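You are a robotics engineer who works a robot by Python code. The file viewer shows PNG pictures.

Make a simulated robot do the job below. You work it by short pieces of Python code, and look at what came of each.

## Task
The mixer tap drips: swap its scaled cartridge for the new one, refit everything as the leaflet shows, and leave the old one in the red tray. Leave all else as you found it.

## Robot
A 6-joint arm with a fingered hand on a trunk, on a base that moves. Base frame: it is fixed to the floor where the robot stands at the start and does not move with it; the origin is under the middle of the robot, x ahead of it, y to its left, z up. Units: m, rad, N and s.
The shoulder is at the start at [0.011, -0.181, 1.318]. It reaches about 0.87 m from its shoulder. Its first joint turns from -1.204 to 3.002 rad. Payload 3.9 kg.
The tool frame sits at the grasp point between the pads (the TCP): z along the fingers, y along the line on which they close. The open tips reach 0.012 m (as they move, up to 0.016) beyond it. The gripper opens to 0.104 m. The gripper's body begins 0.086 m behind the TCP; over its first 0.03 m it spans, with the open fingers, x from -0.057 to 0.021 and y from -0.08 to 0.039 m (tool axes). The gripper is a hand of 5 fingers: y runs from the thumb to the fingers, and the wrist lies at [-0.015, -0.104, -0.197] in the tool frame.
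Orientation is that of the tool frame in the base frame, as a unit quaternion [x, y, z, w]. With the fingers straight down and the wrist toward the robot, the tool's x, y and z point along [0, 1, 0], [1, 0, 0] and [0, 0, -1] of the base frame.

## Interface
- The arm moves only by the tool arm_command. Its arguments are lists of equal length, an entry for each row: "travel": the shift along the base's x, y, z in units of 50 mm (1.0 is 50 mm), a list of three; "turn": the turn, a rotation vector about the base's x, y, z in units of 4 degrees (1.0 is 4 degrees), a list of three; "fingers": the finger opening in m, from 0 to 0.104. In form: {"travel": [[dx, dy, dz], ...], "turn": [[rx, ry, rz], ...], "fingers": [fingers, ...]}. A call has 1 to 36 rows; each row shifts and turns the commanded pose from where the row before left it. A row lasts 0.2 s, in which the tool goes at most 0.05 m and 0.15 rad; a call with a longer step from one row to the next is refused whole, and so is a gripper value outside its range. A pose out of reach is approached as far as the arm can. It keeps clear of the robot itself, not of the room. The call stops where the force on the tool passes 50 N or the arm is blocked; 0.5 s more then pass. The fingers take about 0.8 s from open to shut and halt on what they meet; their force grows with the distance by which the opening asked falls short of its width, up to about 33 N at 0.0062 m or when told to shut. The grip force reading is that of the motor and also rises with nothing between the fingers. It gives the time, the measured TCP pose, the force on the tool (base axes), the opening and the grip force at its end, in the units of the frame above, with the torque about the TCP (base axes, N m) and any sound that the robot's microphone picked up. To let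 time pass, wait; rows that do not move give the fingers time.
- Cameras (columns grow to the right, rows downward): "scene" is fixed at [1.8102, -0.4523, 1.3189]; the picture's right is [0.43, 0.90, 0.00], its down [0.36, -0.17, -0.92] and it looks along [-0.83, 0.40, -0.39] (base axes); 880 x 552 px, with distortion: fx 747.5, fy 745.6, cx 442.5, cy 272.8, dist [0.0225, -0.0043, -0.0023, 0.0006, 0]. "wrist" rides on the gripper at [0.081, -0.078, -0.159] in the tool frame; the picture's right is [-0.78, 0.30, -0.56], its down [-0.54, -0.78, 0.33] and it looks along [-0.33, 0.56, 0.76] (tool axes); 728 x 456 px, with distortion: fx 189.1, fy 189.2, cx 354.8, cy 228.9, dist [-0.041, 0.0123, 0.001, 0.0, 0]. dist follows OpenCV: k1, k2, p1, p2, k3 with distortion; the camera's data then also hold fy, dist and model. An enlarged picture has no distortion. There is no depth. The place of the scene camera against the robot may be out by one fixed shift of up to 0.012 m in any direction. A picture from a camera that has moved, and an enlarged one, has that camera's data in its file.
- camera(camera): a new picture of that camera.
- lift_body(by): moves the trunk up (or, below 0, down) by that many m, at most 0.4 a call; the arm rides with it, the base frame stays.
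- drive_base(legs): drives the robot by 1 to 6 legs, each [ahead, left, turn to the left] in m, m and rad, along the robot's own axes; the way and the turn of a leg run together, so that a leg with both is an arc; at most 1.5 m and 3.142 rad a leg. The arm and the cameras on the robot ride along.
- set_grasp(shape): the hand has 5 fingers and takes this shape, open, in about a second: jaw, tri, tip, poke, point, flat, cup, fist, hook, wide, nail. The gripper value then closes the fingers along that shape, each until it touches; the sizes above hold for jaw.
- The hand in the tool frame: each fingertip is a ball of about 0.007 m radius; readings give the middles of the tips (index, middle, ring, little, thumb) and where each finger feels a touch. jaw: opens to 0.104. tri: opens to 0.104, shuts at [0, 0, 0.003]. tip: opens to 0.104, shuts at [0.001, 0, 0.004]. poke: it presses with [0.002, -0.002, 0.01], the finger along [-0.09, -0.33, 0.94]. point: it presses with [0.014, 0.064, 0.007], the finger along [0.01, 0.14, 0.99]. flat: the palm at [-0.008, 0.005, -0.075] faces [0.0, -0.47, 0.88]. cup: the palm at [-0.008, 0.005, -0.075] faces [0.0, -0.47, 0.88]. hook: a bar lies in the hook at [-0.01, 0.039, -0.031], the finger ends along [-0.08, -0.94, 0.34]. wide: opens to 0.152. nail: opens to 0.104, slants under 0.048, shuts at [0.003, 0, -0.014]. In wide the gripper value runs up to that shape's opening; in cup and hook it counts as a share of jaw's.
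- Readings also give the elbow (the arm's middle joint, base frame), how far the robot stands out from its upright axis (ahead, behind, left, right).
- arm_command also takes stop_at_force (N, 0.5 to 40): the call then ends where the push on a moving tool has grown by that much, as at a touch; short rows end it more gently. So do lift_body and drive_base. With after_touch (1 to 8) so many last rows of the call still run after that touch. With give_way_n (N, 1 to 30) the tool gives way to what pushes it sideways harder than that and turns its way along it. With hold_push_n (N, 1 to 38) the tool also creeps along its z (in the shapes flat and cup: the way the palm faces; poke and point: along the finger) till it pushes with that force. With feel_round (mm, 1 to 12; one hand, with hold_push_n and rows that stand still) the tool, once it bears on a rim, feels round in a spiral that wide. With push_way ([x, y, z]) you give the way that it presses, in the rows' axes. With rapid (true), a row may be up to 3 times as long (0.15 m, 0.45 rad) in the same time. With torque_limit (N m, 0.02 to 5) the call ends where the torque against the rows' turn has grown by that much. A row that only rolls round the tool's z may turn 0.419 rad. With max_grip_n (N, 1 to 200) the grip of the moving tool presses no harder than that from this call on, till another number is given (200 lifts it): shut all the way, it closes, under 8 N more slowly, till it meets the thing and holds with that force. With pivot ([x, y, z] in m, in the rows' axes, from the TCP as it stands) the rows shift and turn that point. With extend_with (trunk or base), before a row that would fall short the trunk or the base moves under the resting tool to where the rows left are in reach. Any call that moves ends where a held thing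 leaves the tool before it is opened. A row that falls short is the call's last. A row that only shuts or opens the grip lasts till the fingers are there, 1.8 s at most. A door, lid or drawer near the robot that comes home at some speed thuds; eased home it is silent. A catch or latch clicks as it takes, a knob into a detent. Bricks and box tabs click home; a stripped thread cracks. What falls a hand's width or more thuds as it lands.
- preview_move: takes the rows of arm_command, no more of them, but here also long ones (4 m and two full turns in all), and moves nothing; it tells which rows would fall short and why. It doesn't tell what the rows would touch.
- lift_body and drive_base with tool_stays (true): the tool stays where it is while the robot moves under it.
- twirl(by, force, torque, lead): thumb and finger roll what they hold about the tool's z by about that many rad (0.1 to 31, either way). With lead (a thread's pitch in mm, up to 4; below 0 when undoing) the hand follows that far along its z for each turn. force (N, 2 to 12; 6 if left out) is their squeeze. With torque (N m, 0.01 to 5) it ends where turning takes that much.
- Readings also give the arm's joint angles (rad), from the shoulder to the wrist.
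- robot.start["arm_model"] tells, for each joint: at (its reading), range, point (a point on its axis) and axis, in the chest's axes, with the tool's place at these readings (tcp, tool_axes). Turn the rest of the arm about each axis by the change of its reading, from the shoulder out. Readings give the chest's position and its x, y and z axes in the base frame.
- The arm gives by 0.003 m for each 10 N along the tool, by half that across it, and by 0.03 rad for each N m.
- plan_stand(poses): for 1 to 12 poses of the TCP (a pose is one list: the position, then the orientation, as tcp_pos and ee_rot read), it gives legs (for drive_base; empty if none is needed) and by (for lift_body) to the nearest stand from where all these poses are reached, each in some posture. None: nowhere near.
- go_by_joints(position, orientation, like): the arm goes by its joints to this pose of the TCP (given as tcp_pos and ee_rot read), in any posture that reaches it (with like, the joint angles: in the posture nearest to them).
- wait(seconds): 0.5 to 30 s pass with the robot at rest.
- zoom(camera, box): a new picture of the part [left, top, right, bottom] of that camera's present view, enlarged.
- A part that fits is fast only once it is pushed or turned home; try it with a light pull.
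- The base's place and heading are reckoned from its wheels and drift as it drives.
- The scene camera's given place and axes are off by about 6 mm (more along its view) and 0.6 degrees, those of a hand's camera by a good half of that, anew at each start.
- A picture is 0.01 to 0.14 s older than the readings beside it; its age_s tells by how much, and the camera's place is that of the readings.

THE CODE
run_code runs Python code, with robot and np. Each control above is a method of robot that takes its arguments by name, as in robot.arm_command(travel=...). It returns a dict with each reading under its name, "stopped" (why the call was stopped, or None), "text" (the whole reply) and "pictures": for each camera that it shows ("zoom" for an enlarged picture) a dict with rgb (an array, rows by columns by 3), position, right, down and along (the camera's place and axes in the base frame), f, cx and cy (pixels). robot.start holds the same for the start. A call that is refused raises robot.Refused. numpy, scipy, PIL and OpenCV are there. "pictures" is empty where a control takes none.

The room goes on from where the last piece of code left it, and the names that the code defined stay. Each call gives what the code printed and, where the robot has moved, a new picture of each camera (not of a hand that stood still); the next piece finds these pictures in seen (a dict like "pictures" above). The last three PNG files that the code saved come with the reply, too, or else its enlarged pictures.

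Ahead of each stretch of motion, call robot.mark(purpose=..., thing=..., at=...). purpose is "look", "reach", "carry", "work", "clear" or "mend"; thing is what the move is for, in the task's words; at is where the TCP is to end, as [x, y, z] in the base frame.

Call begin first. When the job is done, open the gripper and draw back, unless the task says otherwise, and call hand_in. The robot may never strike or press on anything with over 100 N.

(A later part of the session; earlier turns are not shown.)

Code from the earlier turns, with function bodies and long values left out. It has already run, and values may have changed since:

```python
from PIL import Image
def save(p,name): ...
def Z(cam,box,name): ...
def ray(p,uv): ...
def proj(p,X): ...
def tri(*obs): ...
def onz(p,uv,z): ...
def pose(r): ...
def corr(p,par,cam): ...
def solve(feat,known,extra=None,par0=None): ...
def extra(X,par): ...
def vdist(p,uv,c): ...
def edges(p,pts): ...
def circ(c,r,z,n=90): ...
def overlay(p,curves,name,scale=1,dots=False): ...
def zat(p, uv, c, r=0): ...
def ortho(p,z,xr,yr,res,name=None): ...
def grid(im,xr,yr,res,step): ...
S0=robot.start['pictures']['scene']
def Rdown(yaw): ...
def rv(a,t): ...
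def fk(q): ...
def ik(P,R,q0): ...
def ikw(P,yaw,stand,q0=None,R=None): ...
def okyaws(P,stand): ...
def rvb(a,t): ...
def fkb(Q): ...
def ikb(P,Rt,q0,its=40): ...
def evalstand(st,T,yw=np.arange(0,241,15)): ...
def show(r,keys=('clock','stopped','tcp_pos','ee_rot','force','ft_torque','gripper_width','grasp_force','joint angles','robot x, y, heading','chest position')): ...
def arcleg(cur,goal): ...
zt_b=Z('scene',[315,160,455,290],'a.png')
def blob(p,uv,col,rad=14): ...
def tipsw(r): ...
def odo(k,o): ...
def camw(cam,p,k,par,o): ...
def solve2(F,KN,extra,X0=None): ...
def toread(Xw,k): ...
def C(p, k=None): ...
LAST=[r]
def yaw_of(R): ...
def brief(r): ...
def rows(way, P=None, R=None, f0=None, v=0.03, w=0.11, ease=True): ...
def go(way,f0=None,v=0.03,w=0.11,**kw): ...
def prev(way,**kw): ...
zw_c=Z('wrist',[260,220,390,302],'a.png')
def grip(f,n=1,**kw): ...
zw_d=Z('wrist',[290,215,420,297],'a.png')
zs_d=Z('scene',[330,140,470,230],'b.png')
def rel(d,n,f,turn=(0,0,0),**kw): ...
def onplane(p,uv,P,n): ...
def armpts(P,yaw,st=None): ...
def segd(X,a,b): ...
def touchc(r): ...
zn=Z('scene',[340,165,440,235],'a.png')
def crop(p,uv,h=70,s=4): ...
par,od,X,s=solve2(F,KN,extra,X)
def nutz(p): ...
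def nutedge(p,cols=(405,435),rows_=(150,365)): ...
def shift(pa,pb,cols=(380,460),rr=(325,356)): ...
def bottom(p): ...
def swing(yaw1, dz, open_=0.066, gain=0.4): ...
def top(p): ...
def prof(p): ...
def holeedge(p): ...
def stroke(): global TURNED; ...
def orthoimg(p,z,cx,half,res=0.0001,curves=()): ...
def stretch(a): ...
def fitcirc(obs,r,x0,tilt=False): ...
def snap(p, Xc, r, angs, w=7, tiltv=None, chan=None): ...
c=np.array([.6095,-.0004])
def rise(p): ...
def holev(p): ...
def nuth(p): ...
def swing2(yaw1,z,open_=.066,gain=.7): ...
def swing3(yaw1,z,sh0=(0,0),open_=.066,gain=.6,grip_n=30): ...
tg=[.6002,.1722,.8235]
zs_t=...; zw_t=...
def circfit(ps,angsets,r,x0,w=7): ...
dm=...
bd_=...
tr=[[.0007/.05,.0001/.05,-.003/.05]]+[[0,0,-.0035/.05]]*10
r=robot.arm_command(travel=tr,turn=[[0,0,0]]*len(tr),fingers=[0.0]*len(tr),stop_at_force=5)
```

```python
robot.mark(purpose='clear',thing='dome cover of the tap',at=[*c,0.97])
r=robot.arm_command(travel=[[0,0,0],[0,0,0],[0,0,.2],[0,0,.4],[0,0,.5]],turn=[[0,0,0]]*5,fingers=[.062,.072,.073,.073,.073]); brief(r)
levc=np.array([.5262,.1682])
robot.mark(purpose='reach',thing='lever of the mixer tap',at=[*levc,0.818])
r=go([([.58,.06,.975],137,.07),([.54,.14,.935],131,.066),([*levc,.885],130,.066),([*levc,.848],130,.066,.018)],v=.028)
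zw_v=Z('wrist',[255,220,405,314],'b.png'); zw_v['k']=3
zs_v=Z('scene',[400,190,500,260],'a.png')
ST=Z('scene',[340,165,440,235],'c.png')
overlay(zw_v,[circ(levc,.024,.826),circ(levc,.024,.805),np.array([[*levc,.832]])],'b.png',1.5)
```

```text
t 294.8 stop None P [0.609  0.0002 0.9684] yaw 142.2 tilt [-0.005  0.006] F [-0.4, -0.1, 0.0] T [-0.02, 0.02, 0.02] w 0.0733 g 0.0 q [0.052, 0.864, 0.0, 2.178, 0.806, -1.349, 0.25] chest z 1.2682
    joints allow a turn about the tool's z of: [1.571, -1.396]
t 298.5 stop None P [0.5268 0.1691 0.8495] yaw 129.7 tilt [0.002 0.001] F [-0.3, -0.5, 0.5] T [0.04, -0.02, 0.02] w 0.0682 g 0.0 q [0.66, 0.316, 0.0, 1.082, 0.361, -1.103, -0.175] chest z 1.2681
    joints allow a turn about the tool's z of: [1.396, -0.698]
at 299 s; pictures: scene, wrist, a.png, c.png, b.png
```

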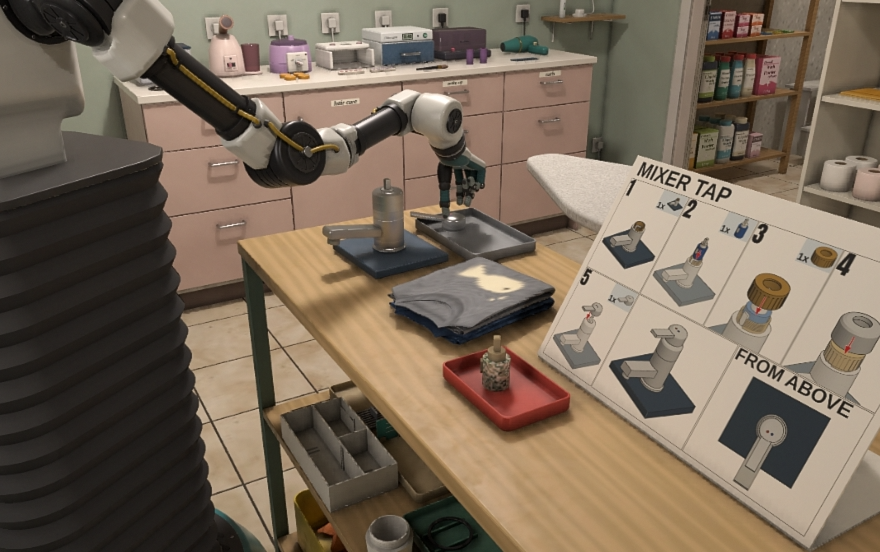

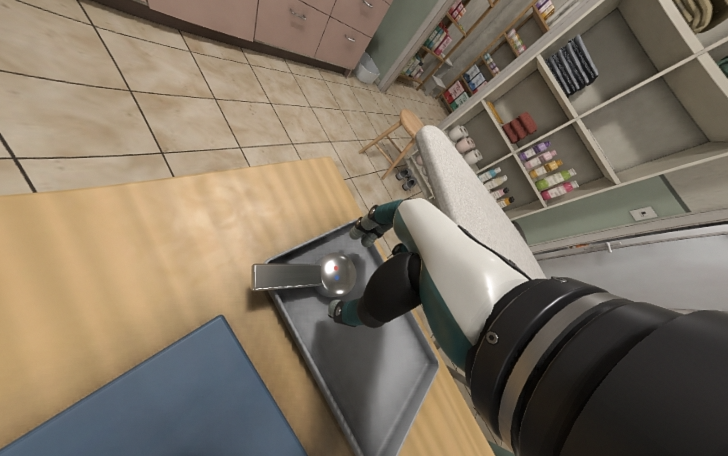

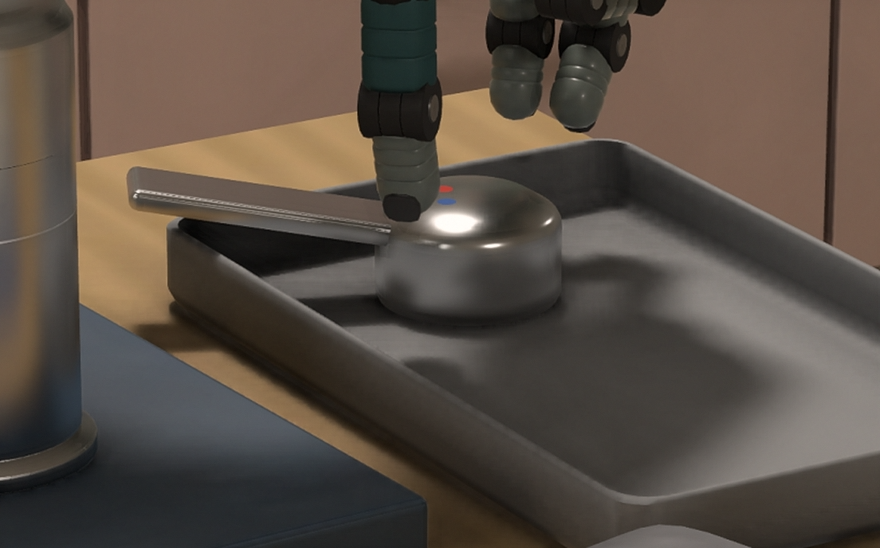

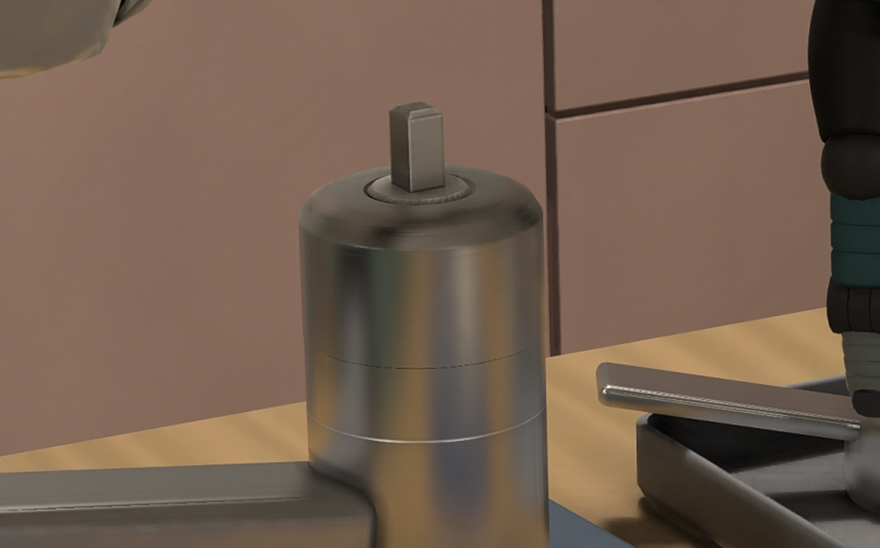

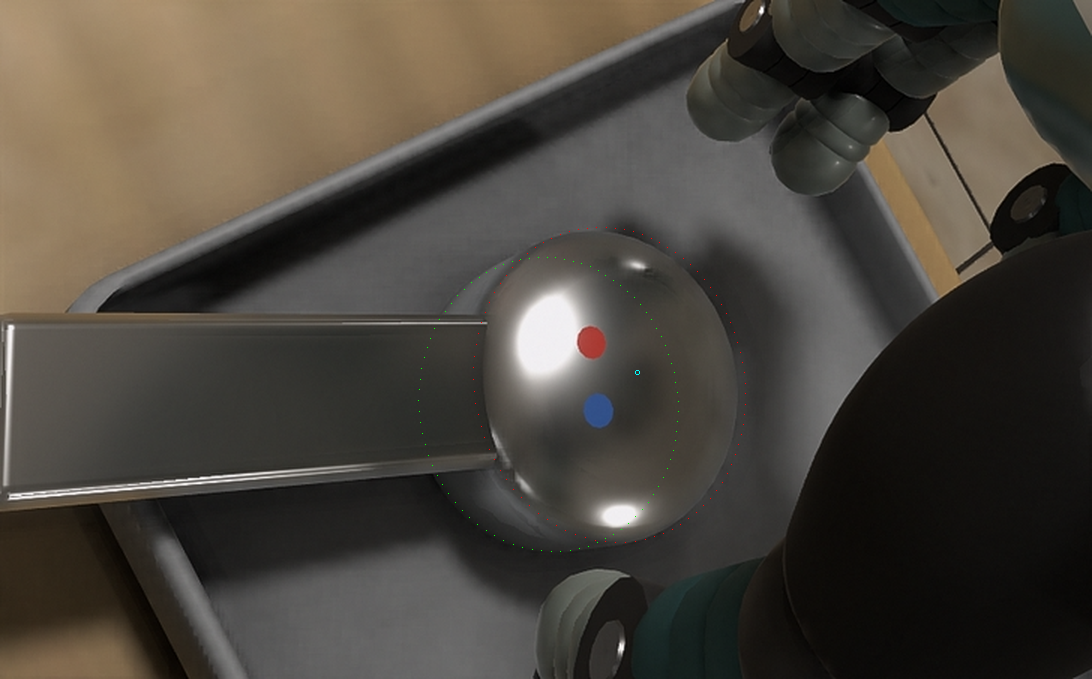

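```python
tg=[.5262,.1680,.818]
r=go([(tg,130,.064,.008),(tg,130,.056),(tg,130,.051),(tg,130,0.0),(tg,130,0.0)],max_grip_n=26)
print(r['fingertips']);print(touchc(r)); G_lev2=r
if r['touch'][0] and r['touch'][1] and r['touch'][4]:
    robot.mark(purpose='carry',thing='lever of the mixer tap',at=[*c,0.944])
    r=go([([.5262,.168,.85],130,0,.016),([.53,.16,.90],132,0),([.55,.115,.96],141,0),([.588,.042,.98],153,0),([*c,.978],160,0,.016),([*c,.967],160,0,.006)],v=.028)
    print(r['fingertips'])
    zs_t=Z('scene',[340,150,440,220],'a.png')
    zw_t=Z('wrist',[290,215,420,297],'b.png'); zw_t['k']=3
    zw_t2=Z('wrist',[195,220,395,320],'c.png'); zw_t2['k']=3
```

```text
t 302.4 stop None P [0.5257 0.1677 0.819 ] yaw 129.7 tilt [ 0.001 -0.002] F [-0.1, 0.1, -0.2] T [0.02, -0.01, 0.02] w 0.0339 g 26.3 q [0.658, 0.3, 0.0, 0.99, 0.36, -1.014, -0.202] chest z 1.2681
    mean force: [-0.09, 0.04, -0.03]
    touch: [[0.0083, 0.0211, 0.0037], [-0.0078, 0.0212, 0.0041], -, -, [0.0004, -0.0251, 0.0036]]
    joints allow a turn about the tool's z of: [1.396, -0.524]
[[0.0091, 0.0251, 0.0042], [-0.0085, 0.0249, 0.0035], [-0.0251, -0.006, -0.063], [-0.0365, -0.0079, -0.0682], [-0.0007, -0.0291, 0.0031]]
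(array([ 0.0001, -0.0013]), np.float64(0.023826655831259237), array([0.5264, 0.1666, 0.8152]))
t 306.8 stop None P [ 0.6097 -0.002   0.966 ] yaw 160.2 tilt [ 0.001 -0.002] F [-0.1, 0.5, -1.8] T [0.0, -0.01, 0.0] w 0.0335 g 25.5 q [0.082, 0.956, 0.0, 2.094, 1.105, -1.279, -0.089] chest z 1.268
    touch: [[0.0075, 0.0213, 0.004], [-0.008, 0.0212, 0.0047], -, -, [-0.0002, -0.025, 0.0033]]
    joints allow a turn about the tool's z of: [1.92, -1.047]
[[0.0077, 0.0249, 0.0034], [-0.0099, 0.0248, 0.0046], [-0.0266, -0.0044, -0.0649], [-0.0369, -0.0048, -0.0713], [-0.0007, -0.0291, 0.0031]]
at 307 s; pictures: scene, wrist, a.png, b.png, c.png
```

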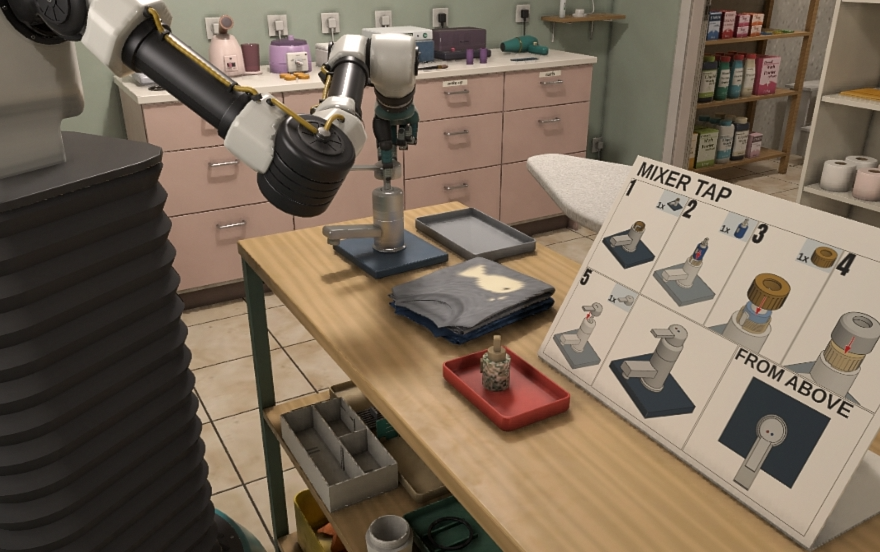

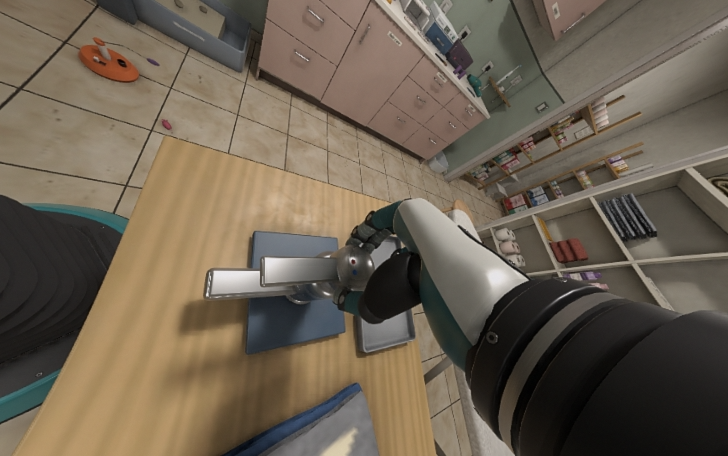

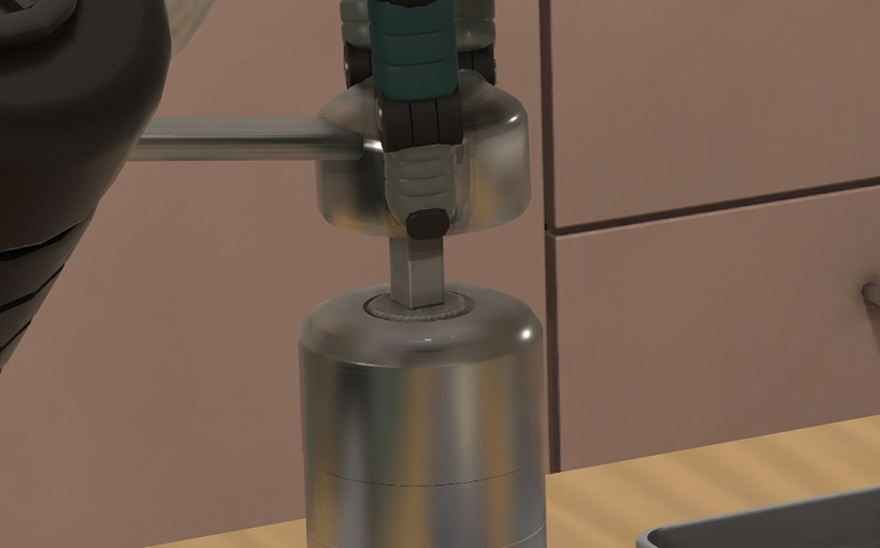

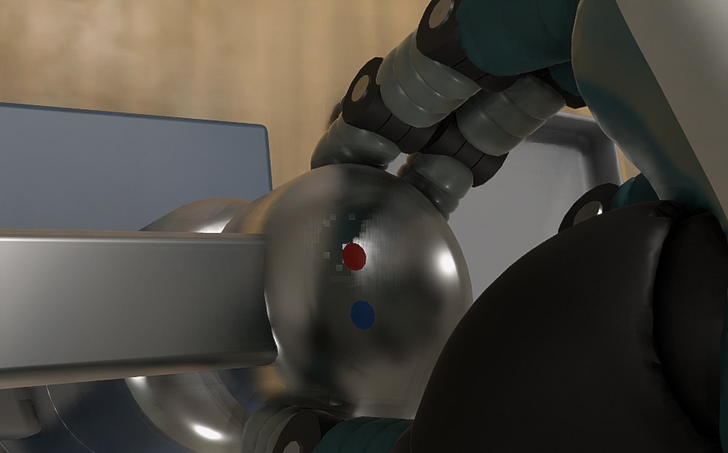

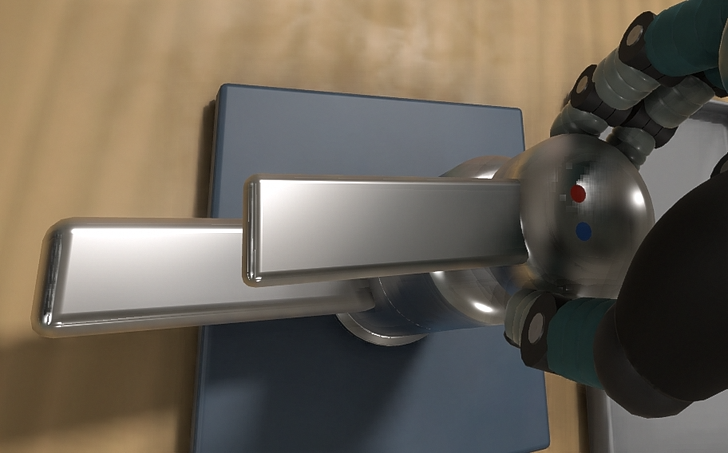

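```python
def headz(p,uvb,cc): return zat(C(p),uvb,cc,.024)[2]
# scene: lateral offsets
for n,p,uvs in [('head now',zs_t,[(315.5,175),(530,165)]),('head ref',zs_d,[(280,250),(444,245)]),('stem now',zs_t,[(390,260),(443,260)]),('stem ref',zn,[(390,150),(443,150)]),('dome',zs_t,[(300,380),(543,375)])]:
    d=[vdist(C(p),uv,c) for uv in uvs];print(n,np.round(d,4),np.mean(d).round(4))
print('bottom z now',headz(zs_t,(480,232),c),headz(zs_t,(360,232),c),'ref',headz(zs_d,(410,314),c),headz(zs_d,(315,313),c))
print('blade root now',zat(C(zs_t),(345,158),c,.024),'ref',zat(C(zs_d),(303,253),c,.024))
zref=toread(X['red'],3)[2];print('zref',zref,toread(X['red'],3),toread(X['blue'],3))
def dots(p,r_,b_,z):
    a=onz(C(p),blob(p,r_,'r',20),z);b=onz(C(p),blob(p,b_,'b',20),z);d=b-a
    return (a+b)/2,np.degrees(np.arctan2(d[1],d[0]))
print('ref',dots(zw_d,(362,246),(370,304),zref),dots(zw_c,(421,268),(425,318),zref))
for dz in (.019,.020,.021,.022): print(dz,dots(zw_t,(354,256),(362,315),zref+dz))
def bdirn(p,a,b,z0):
    # blade top edges, on the sloping blade plane
    out=[]
    for uv in (a,b):
        z=z0
        for i in range(6):
            Xp=onz(C(p),uv,z); z=z0+.172*(np.linalg.norm(Xp[:2]-c)-.03)
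        out.append(Xp)
    d=out[0]-out[1];return np.degrees(np.arctan2(d[1],d[0])).round(1)
print('blade ref',bdirn(zw_d,(0,208),(270,222),.9585),bdirn(zw_d,(0,339),(278,334),.9585))
print('blade now',bdirn(zw_t,(0,238),(262,235),.979),bdirn(zw_t,(0,368),(272,350),.979))
Image.fromarray(np.vstack([np.asarray(zw_d['rgb'])[130:450],np.asarray(zw_t['rgb'])[130:450]]).astype('uint8')).resize((1092,960)).save('a.png')
```

```text
head now [-0.0222  0.0254] 0.0016
head ref [-0.0235  0.0235] -0.0
stem now [-0.0064  0.0054] -0.0005
stem ref [-0.0065  0.0053] -0.0006
dome [-0.0275  0.0272] -0.0002
bottom z now 0.9518310656243831 0.9526824794806882 ref 0.9305629740936461 0.9313518794474953
blade root now [ 0.6215 -0.0212  0.9689] ref [ 0.6197 -0.0221  0.9484]
zref 0.958360930382273 [ 0.6054 -0.0074  0.9584] [ 0.6153 -0.0059  0.9583]
ref (array([ 0.6094, -0.0063,  0.9584]), np.float64(8.63764167563612)) (array([ 0.6101, -0.0065,  0.9584]), np.float64(8.801472579090666))
0.019 (array([ 0.6117, -0.0055,  0.9774]), np.float64(11.109529756619358))
0.02 (array([ 0.612 , -0.0062,  0.9784]), np.float64(11.10952975661939))
0.021 (array([ 0.6123, -0.0068,  0.9794]), np.float64(11.1095297566195))
0.022 (array([ 0.6126, -0.0075,  0.9804]), np.float64(11.109529756619489))
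blade ref -80.4 -81.5
blade now -77.9 -79.9
at 307 s; pictures: a.png
```

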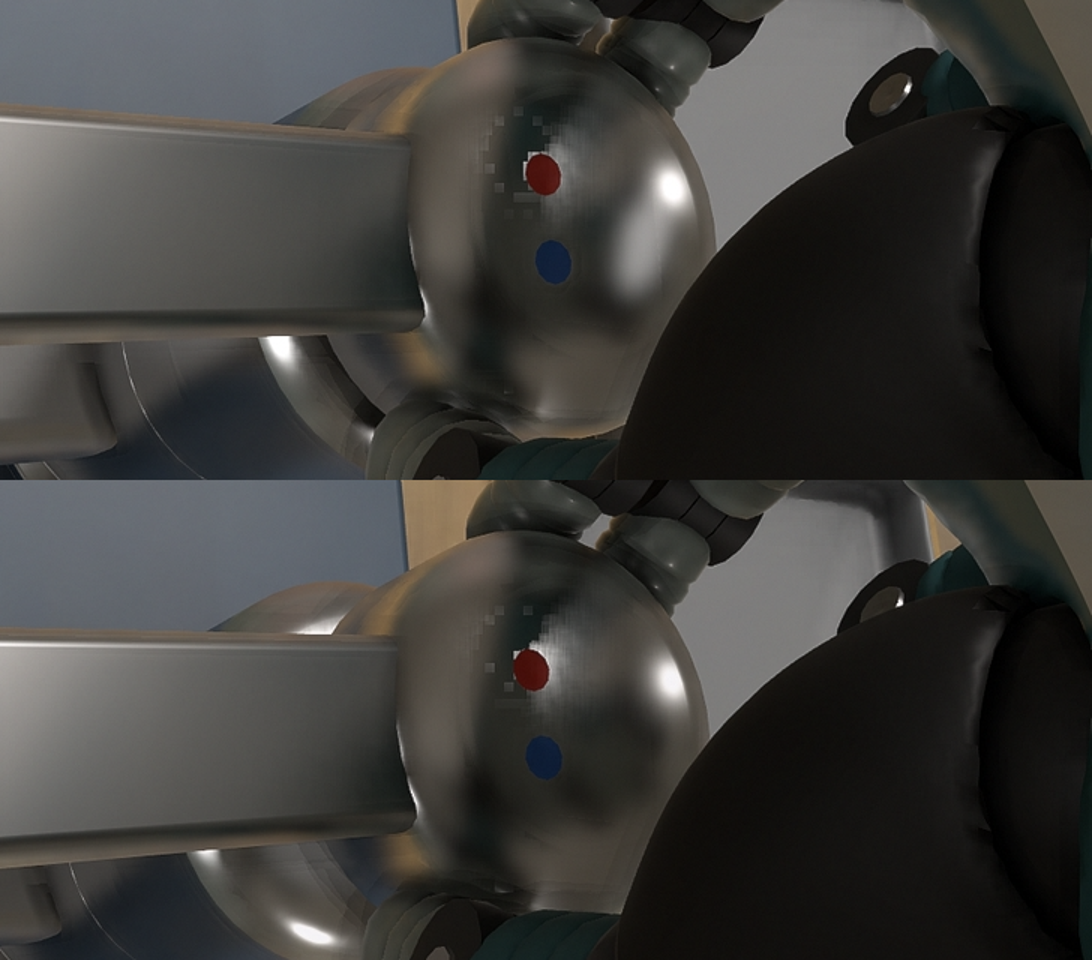

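```python
pz=toread(X['p-+'],3)[2]
a=onz(C(zw_d),(302,106),pz);b=onz(C(zw_t),(268,124),pz);print(a,b,b-a)
Image.fromarray(np.hstack([crop(zw_d,(300,110),30,8),crop(zw_t,(270,130),30,8)])).save('a.png')
```

```text
[0.5146 0.0596 0.8186] [0.515  0.0594 0.8186] [ 0.0003 -0.0002  0.    ]
at 307 s; pictures: a.png
```

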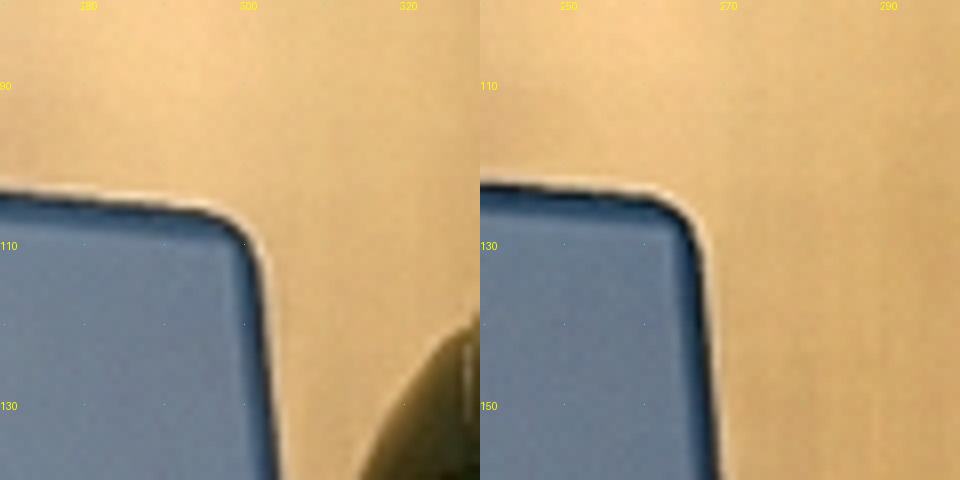

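```python
robot.mark(purpose='work',thing='lever of the mixer tap',at=[*c,0.945])
tr=[[-.0011/.05,-.00035/.05,0]]*2+[[0,0,-.002/.05]]*3+[[0,0,-.003/.05]]*7
tu=[[0,0,-1.1/4]]*2+[[0,0,0]]*10
r=robot.arm_command(travel=tr,turn=tu,fingers=[0.0]*len(tr),stop_at_force=5); brief(r)
zs_u=Z('scene',[330,140,470,230],'a.png')
zw_u=Z('wrist',[290,215,420,297],'b.png'); zw_u['k']=3
```

```text
t 309.7 stop stopped in row 12: the force on the tool changed by as much as was asked; the commanded pose now lies on the row's line, as far along as the tool got P [ 0.6076 -0.0022  0.9448] yaw 158.1 tilt [ 0.002 -0.003] F [1.5, -1.1, -1.2] T [-0.03, -0.02, -0.04] w 0.0334 g 26.2 q [0.065, 0.881, 0.0, 2.077, 1.023, -1.286, -0.094] chest z 1.268
    touch: [[0.0067, 0.0214, 0.0041], [-0.0089, 0.0208, 0.0044], -, -, [-0.0008, -0.0251, 0.003]]
    joints allow a turn about the tool's z of: [2.094, -1.047]
    heard: snap
    stopped in row 12: the force on the tool changed by as much as was asked; the commanded pose now lies on the row's line, as far along as the tool got
at 310 s; pictures: scene, wrist, a.png, b.png
```

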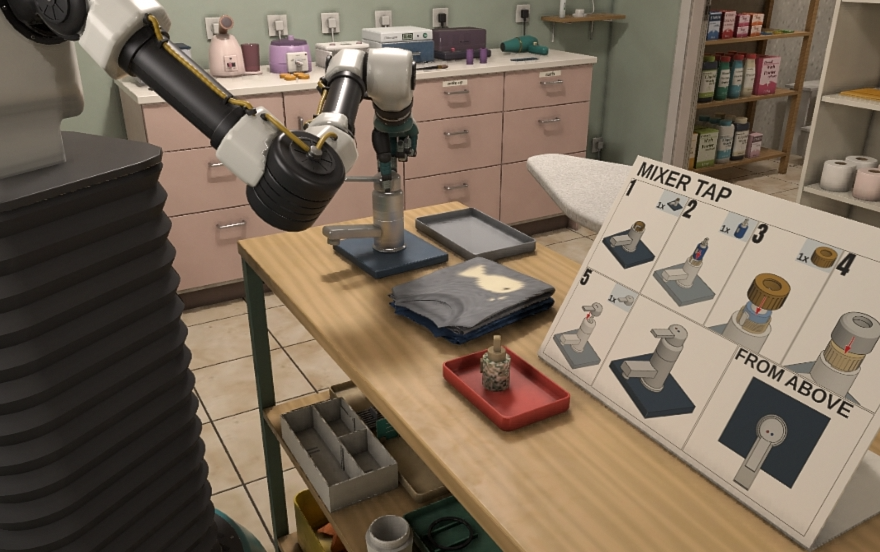

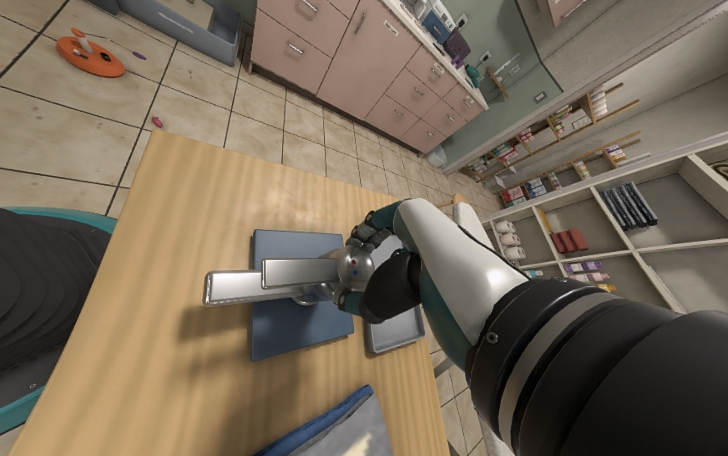

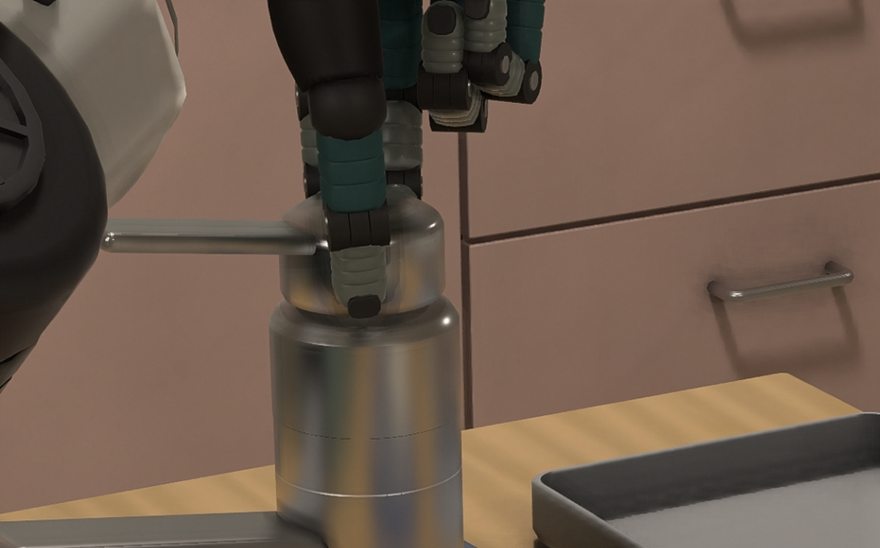

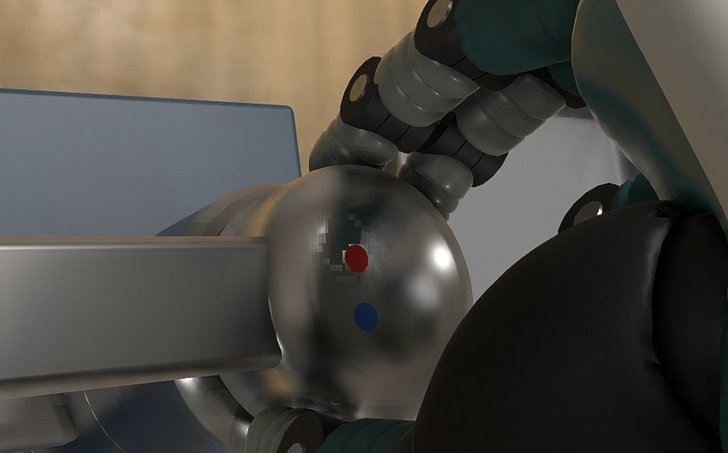

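```python
robot.mark(purpose='clear',thing='lever of the mixer tap',at=[.68,.03,1.075])
P,R=pose(LAST[0]);y_=yaw_of(R)
r=go([(P,y_,.056),(P,y_,.068),(P+[0,0,.012],y_,.072),(P+[0,0,.05],y_,.085,.02),([.635,.012,1.04],150,.1),([.68,.04,1.075],140,.104)],v=.028)
zfin=Z('scene',[315,160,455,290],'a.png')
Image.fromarray(np.hstack([np.asarray(zt_b['rgb'])[:,150:730],np.asarray(zfin['rgb'])[:,150:730]]).astype('uint8')).save('a.png')
Sf=robot.camera(camera='scene')['pictures']['scene']
d=np.abs(np.asarray(Sf['rgb']).astype(float)-np.asarray(S0['rgb']).astype(float)).mean(2)
Image.fromarray(np.clip(d*4,0,255).astype('uint8')).save('b.png')
zwf=Z('wrist',[130,200,340,380],'c.png')
```

```text
t 312.4 stop None P [0.6296 0.0097 1.0331] yaw 151.2 tilt [-0.001 -0.003] F [0.5, 0.5, 0.2] T [-0.02, 0.0, 0.04] w 0.0967 g 0.1 q [-0.108, 1.517, 0.0, 2.182, 1.272, -0.871, 0.295] chest z 1.2688
    out of reach, approached as far as the arm can: row 7 (row 7: the arm can't take that pose from this posture; short by 0.01 m and 0.017 rad)
    joints allow a turn about the tool's z of: [1.571, -0.175]
at 312 s; pictures: scene, wrist, a.png, b.png, c.png
```

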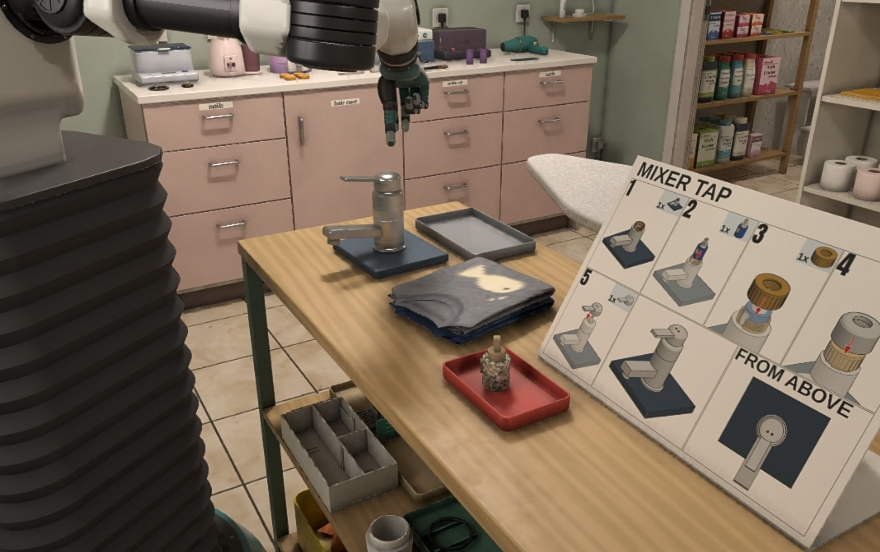

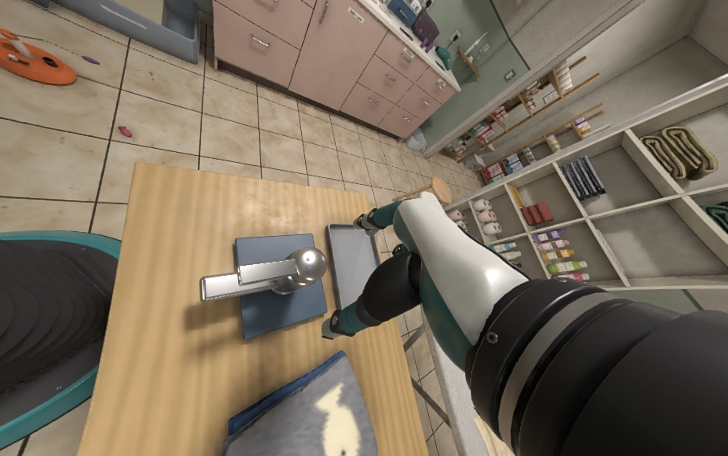

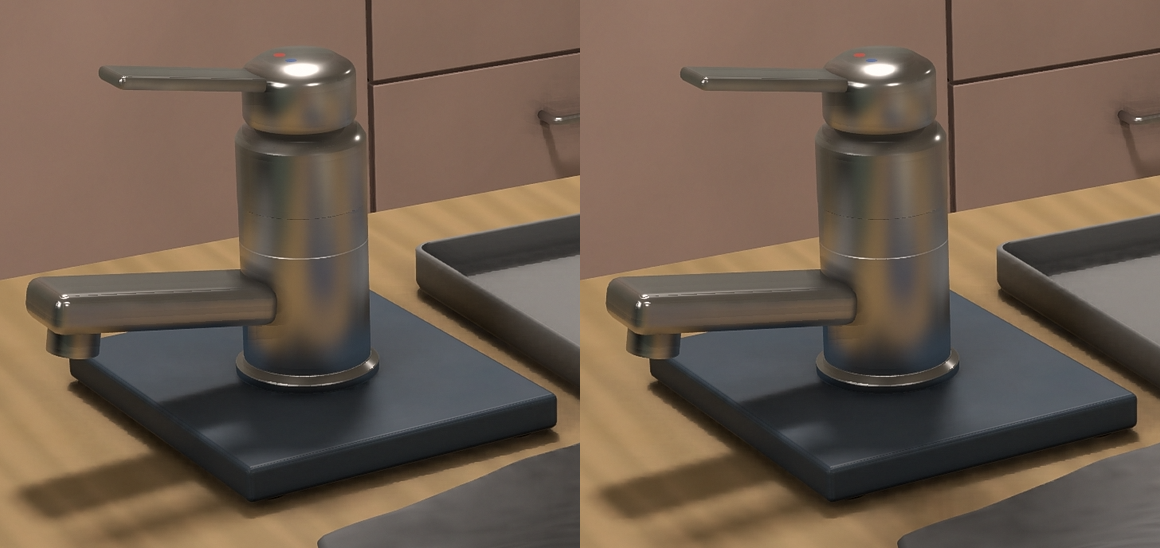

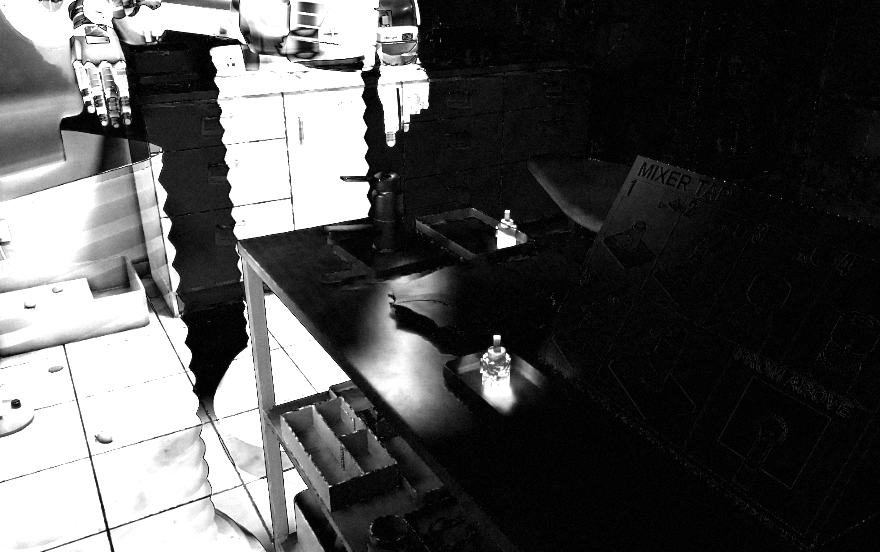

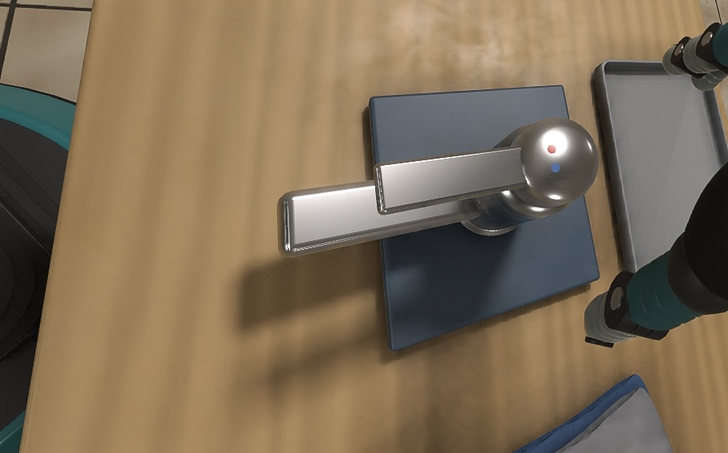

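```python
robot.mark(purpose='clear',thing='mixer tap',at=[.63,.01,1.10])
r=robot.lift_body(by=0.07); brief(r)
```

```text
t 313.9 stop None P [0.6297 0.0097 1.1023] yaw 151.2 tilt [-0.001 -0.003] F [0.0, 0.2, -0.7] T [0.03, 0.03, -0.01] w 0.0967 g 0.0 q [0.038, 1.255, 0.0, 2.157, 1.203, -1.141, 0.194] chest z 1.3396
at 314 s; pictures: scene, wrist
```

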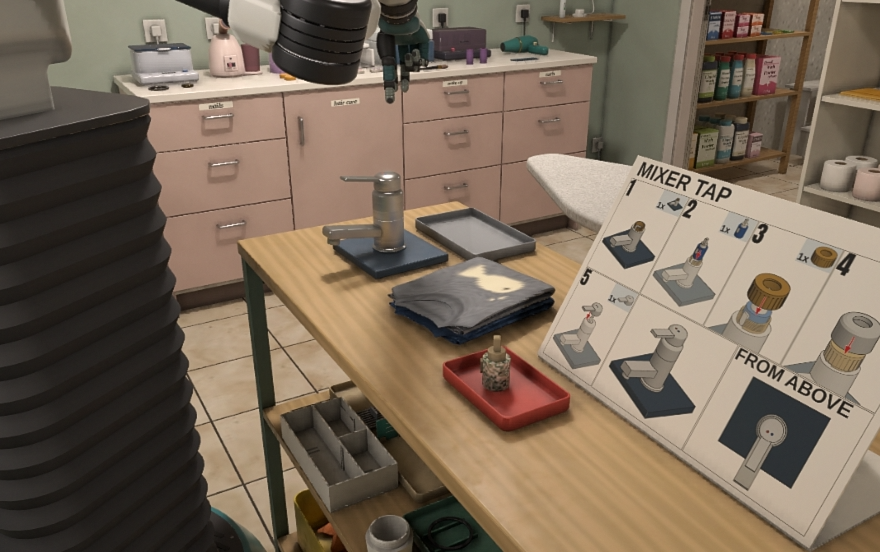

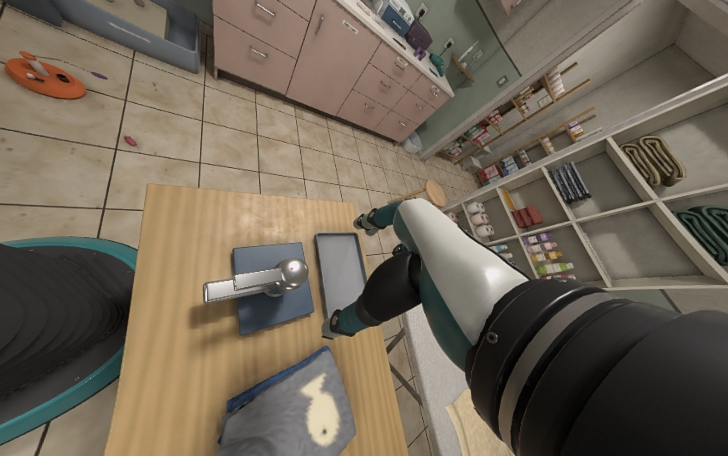

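Request:
hand_in()

```text
Handed in.
```

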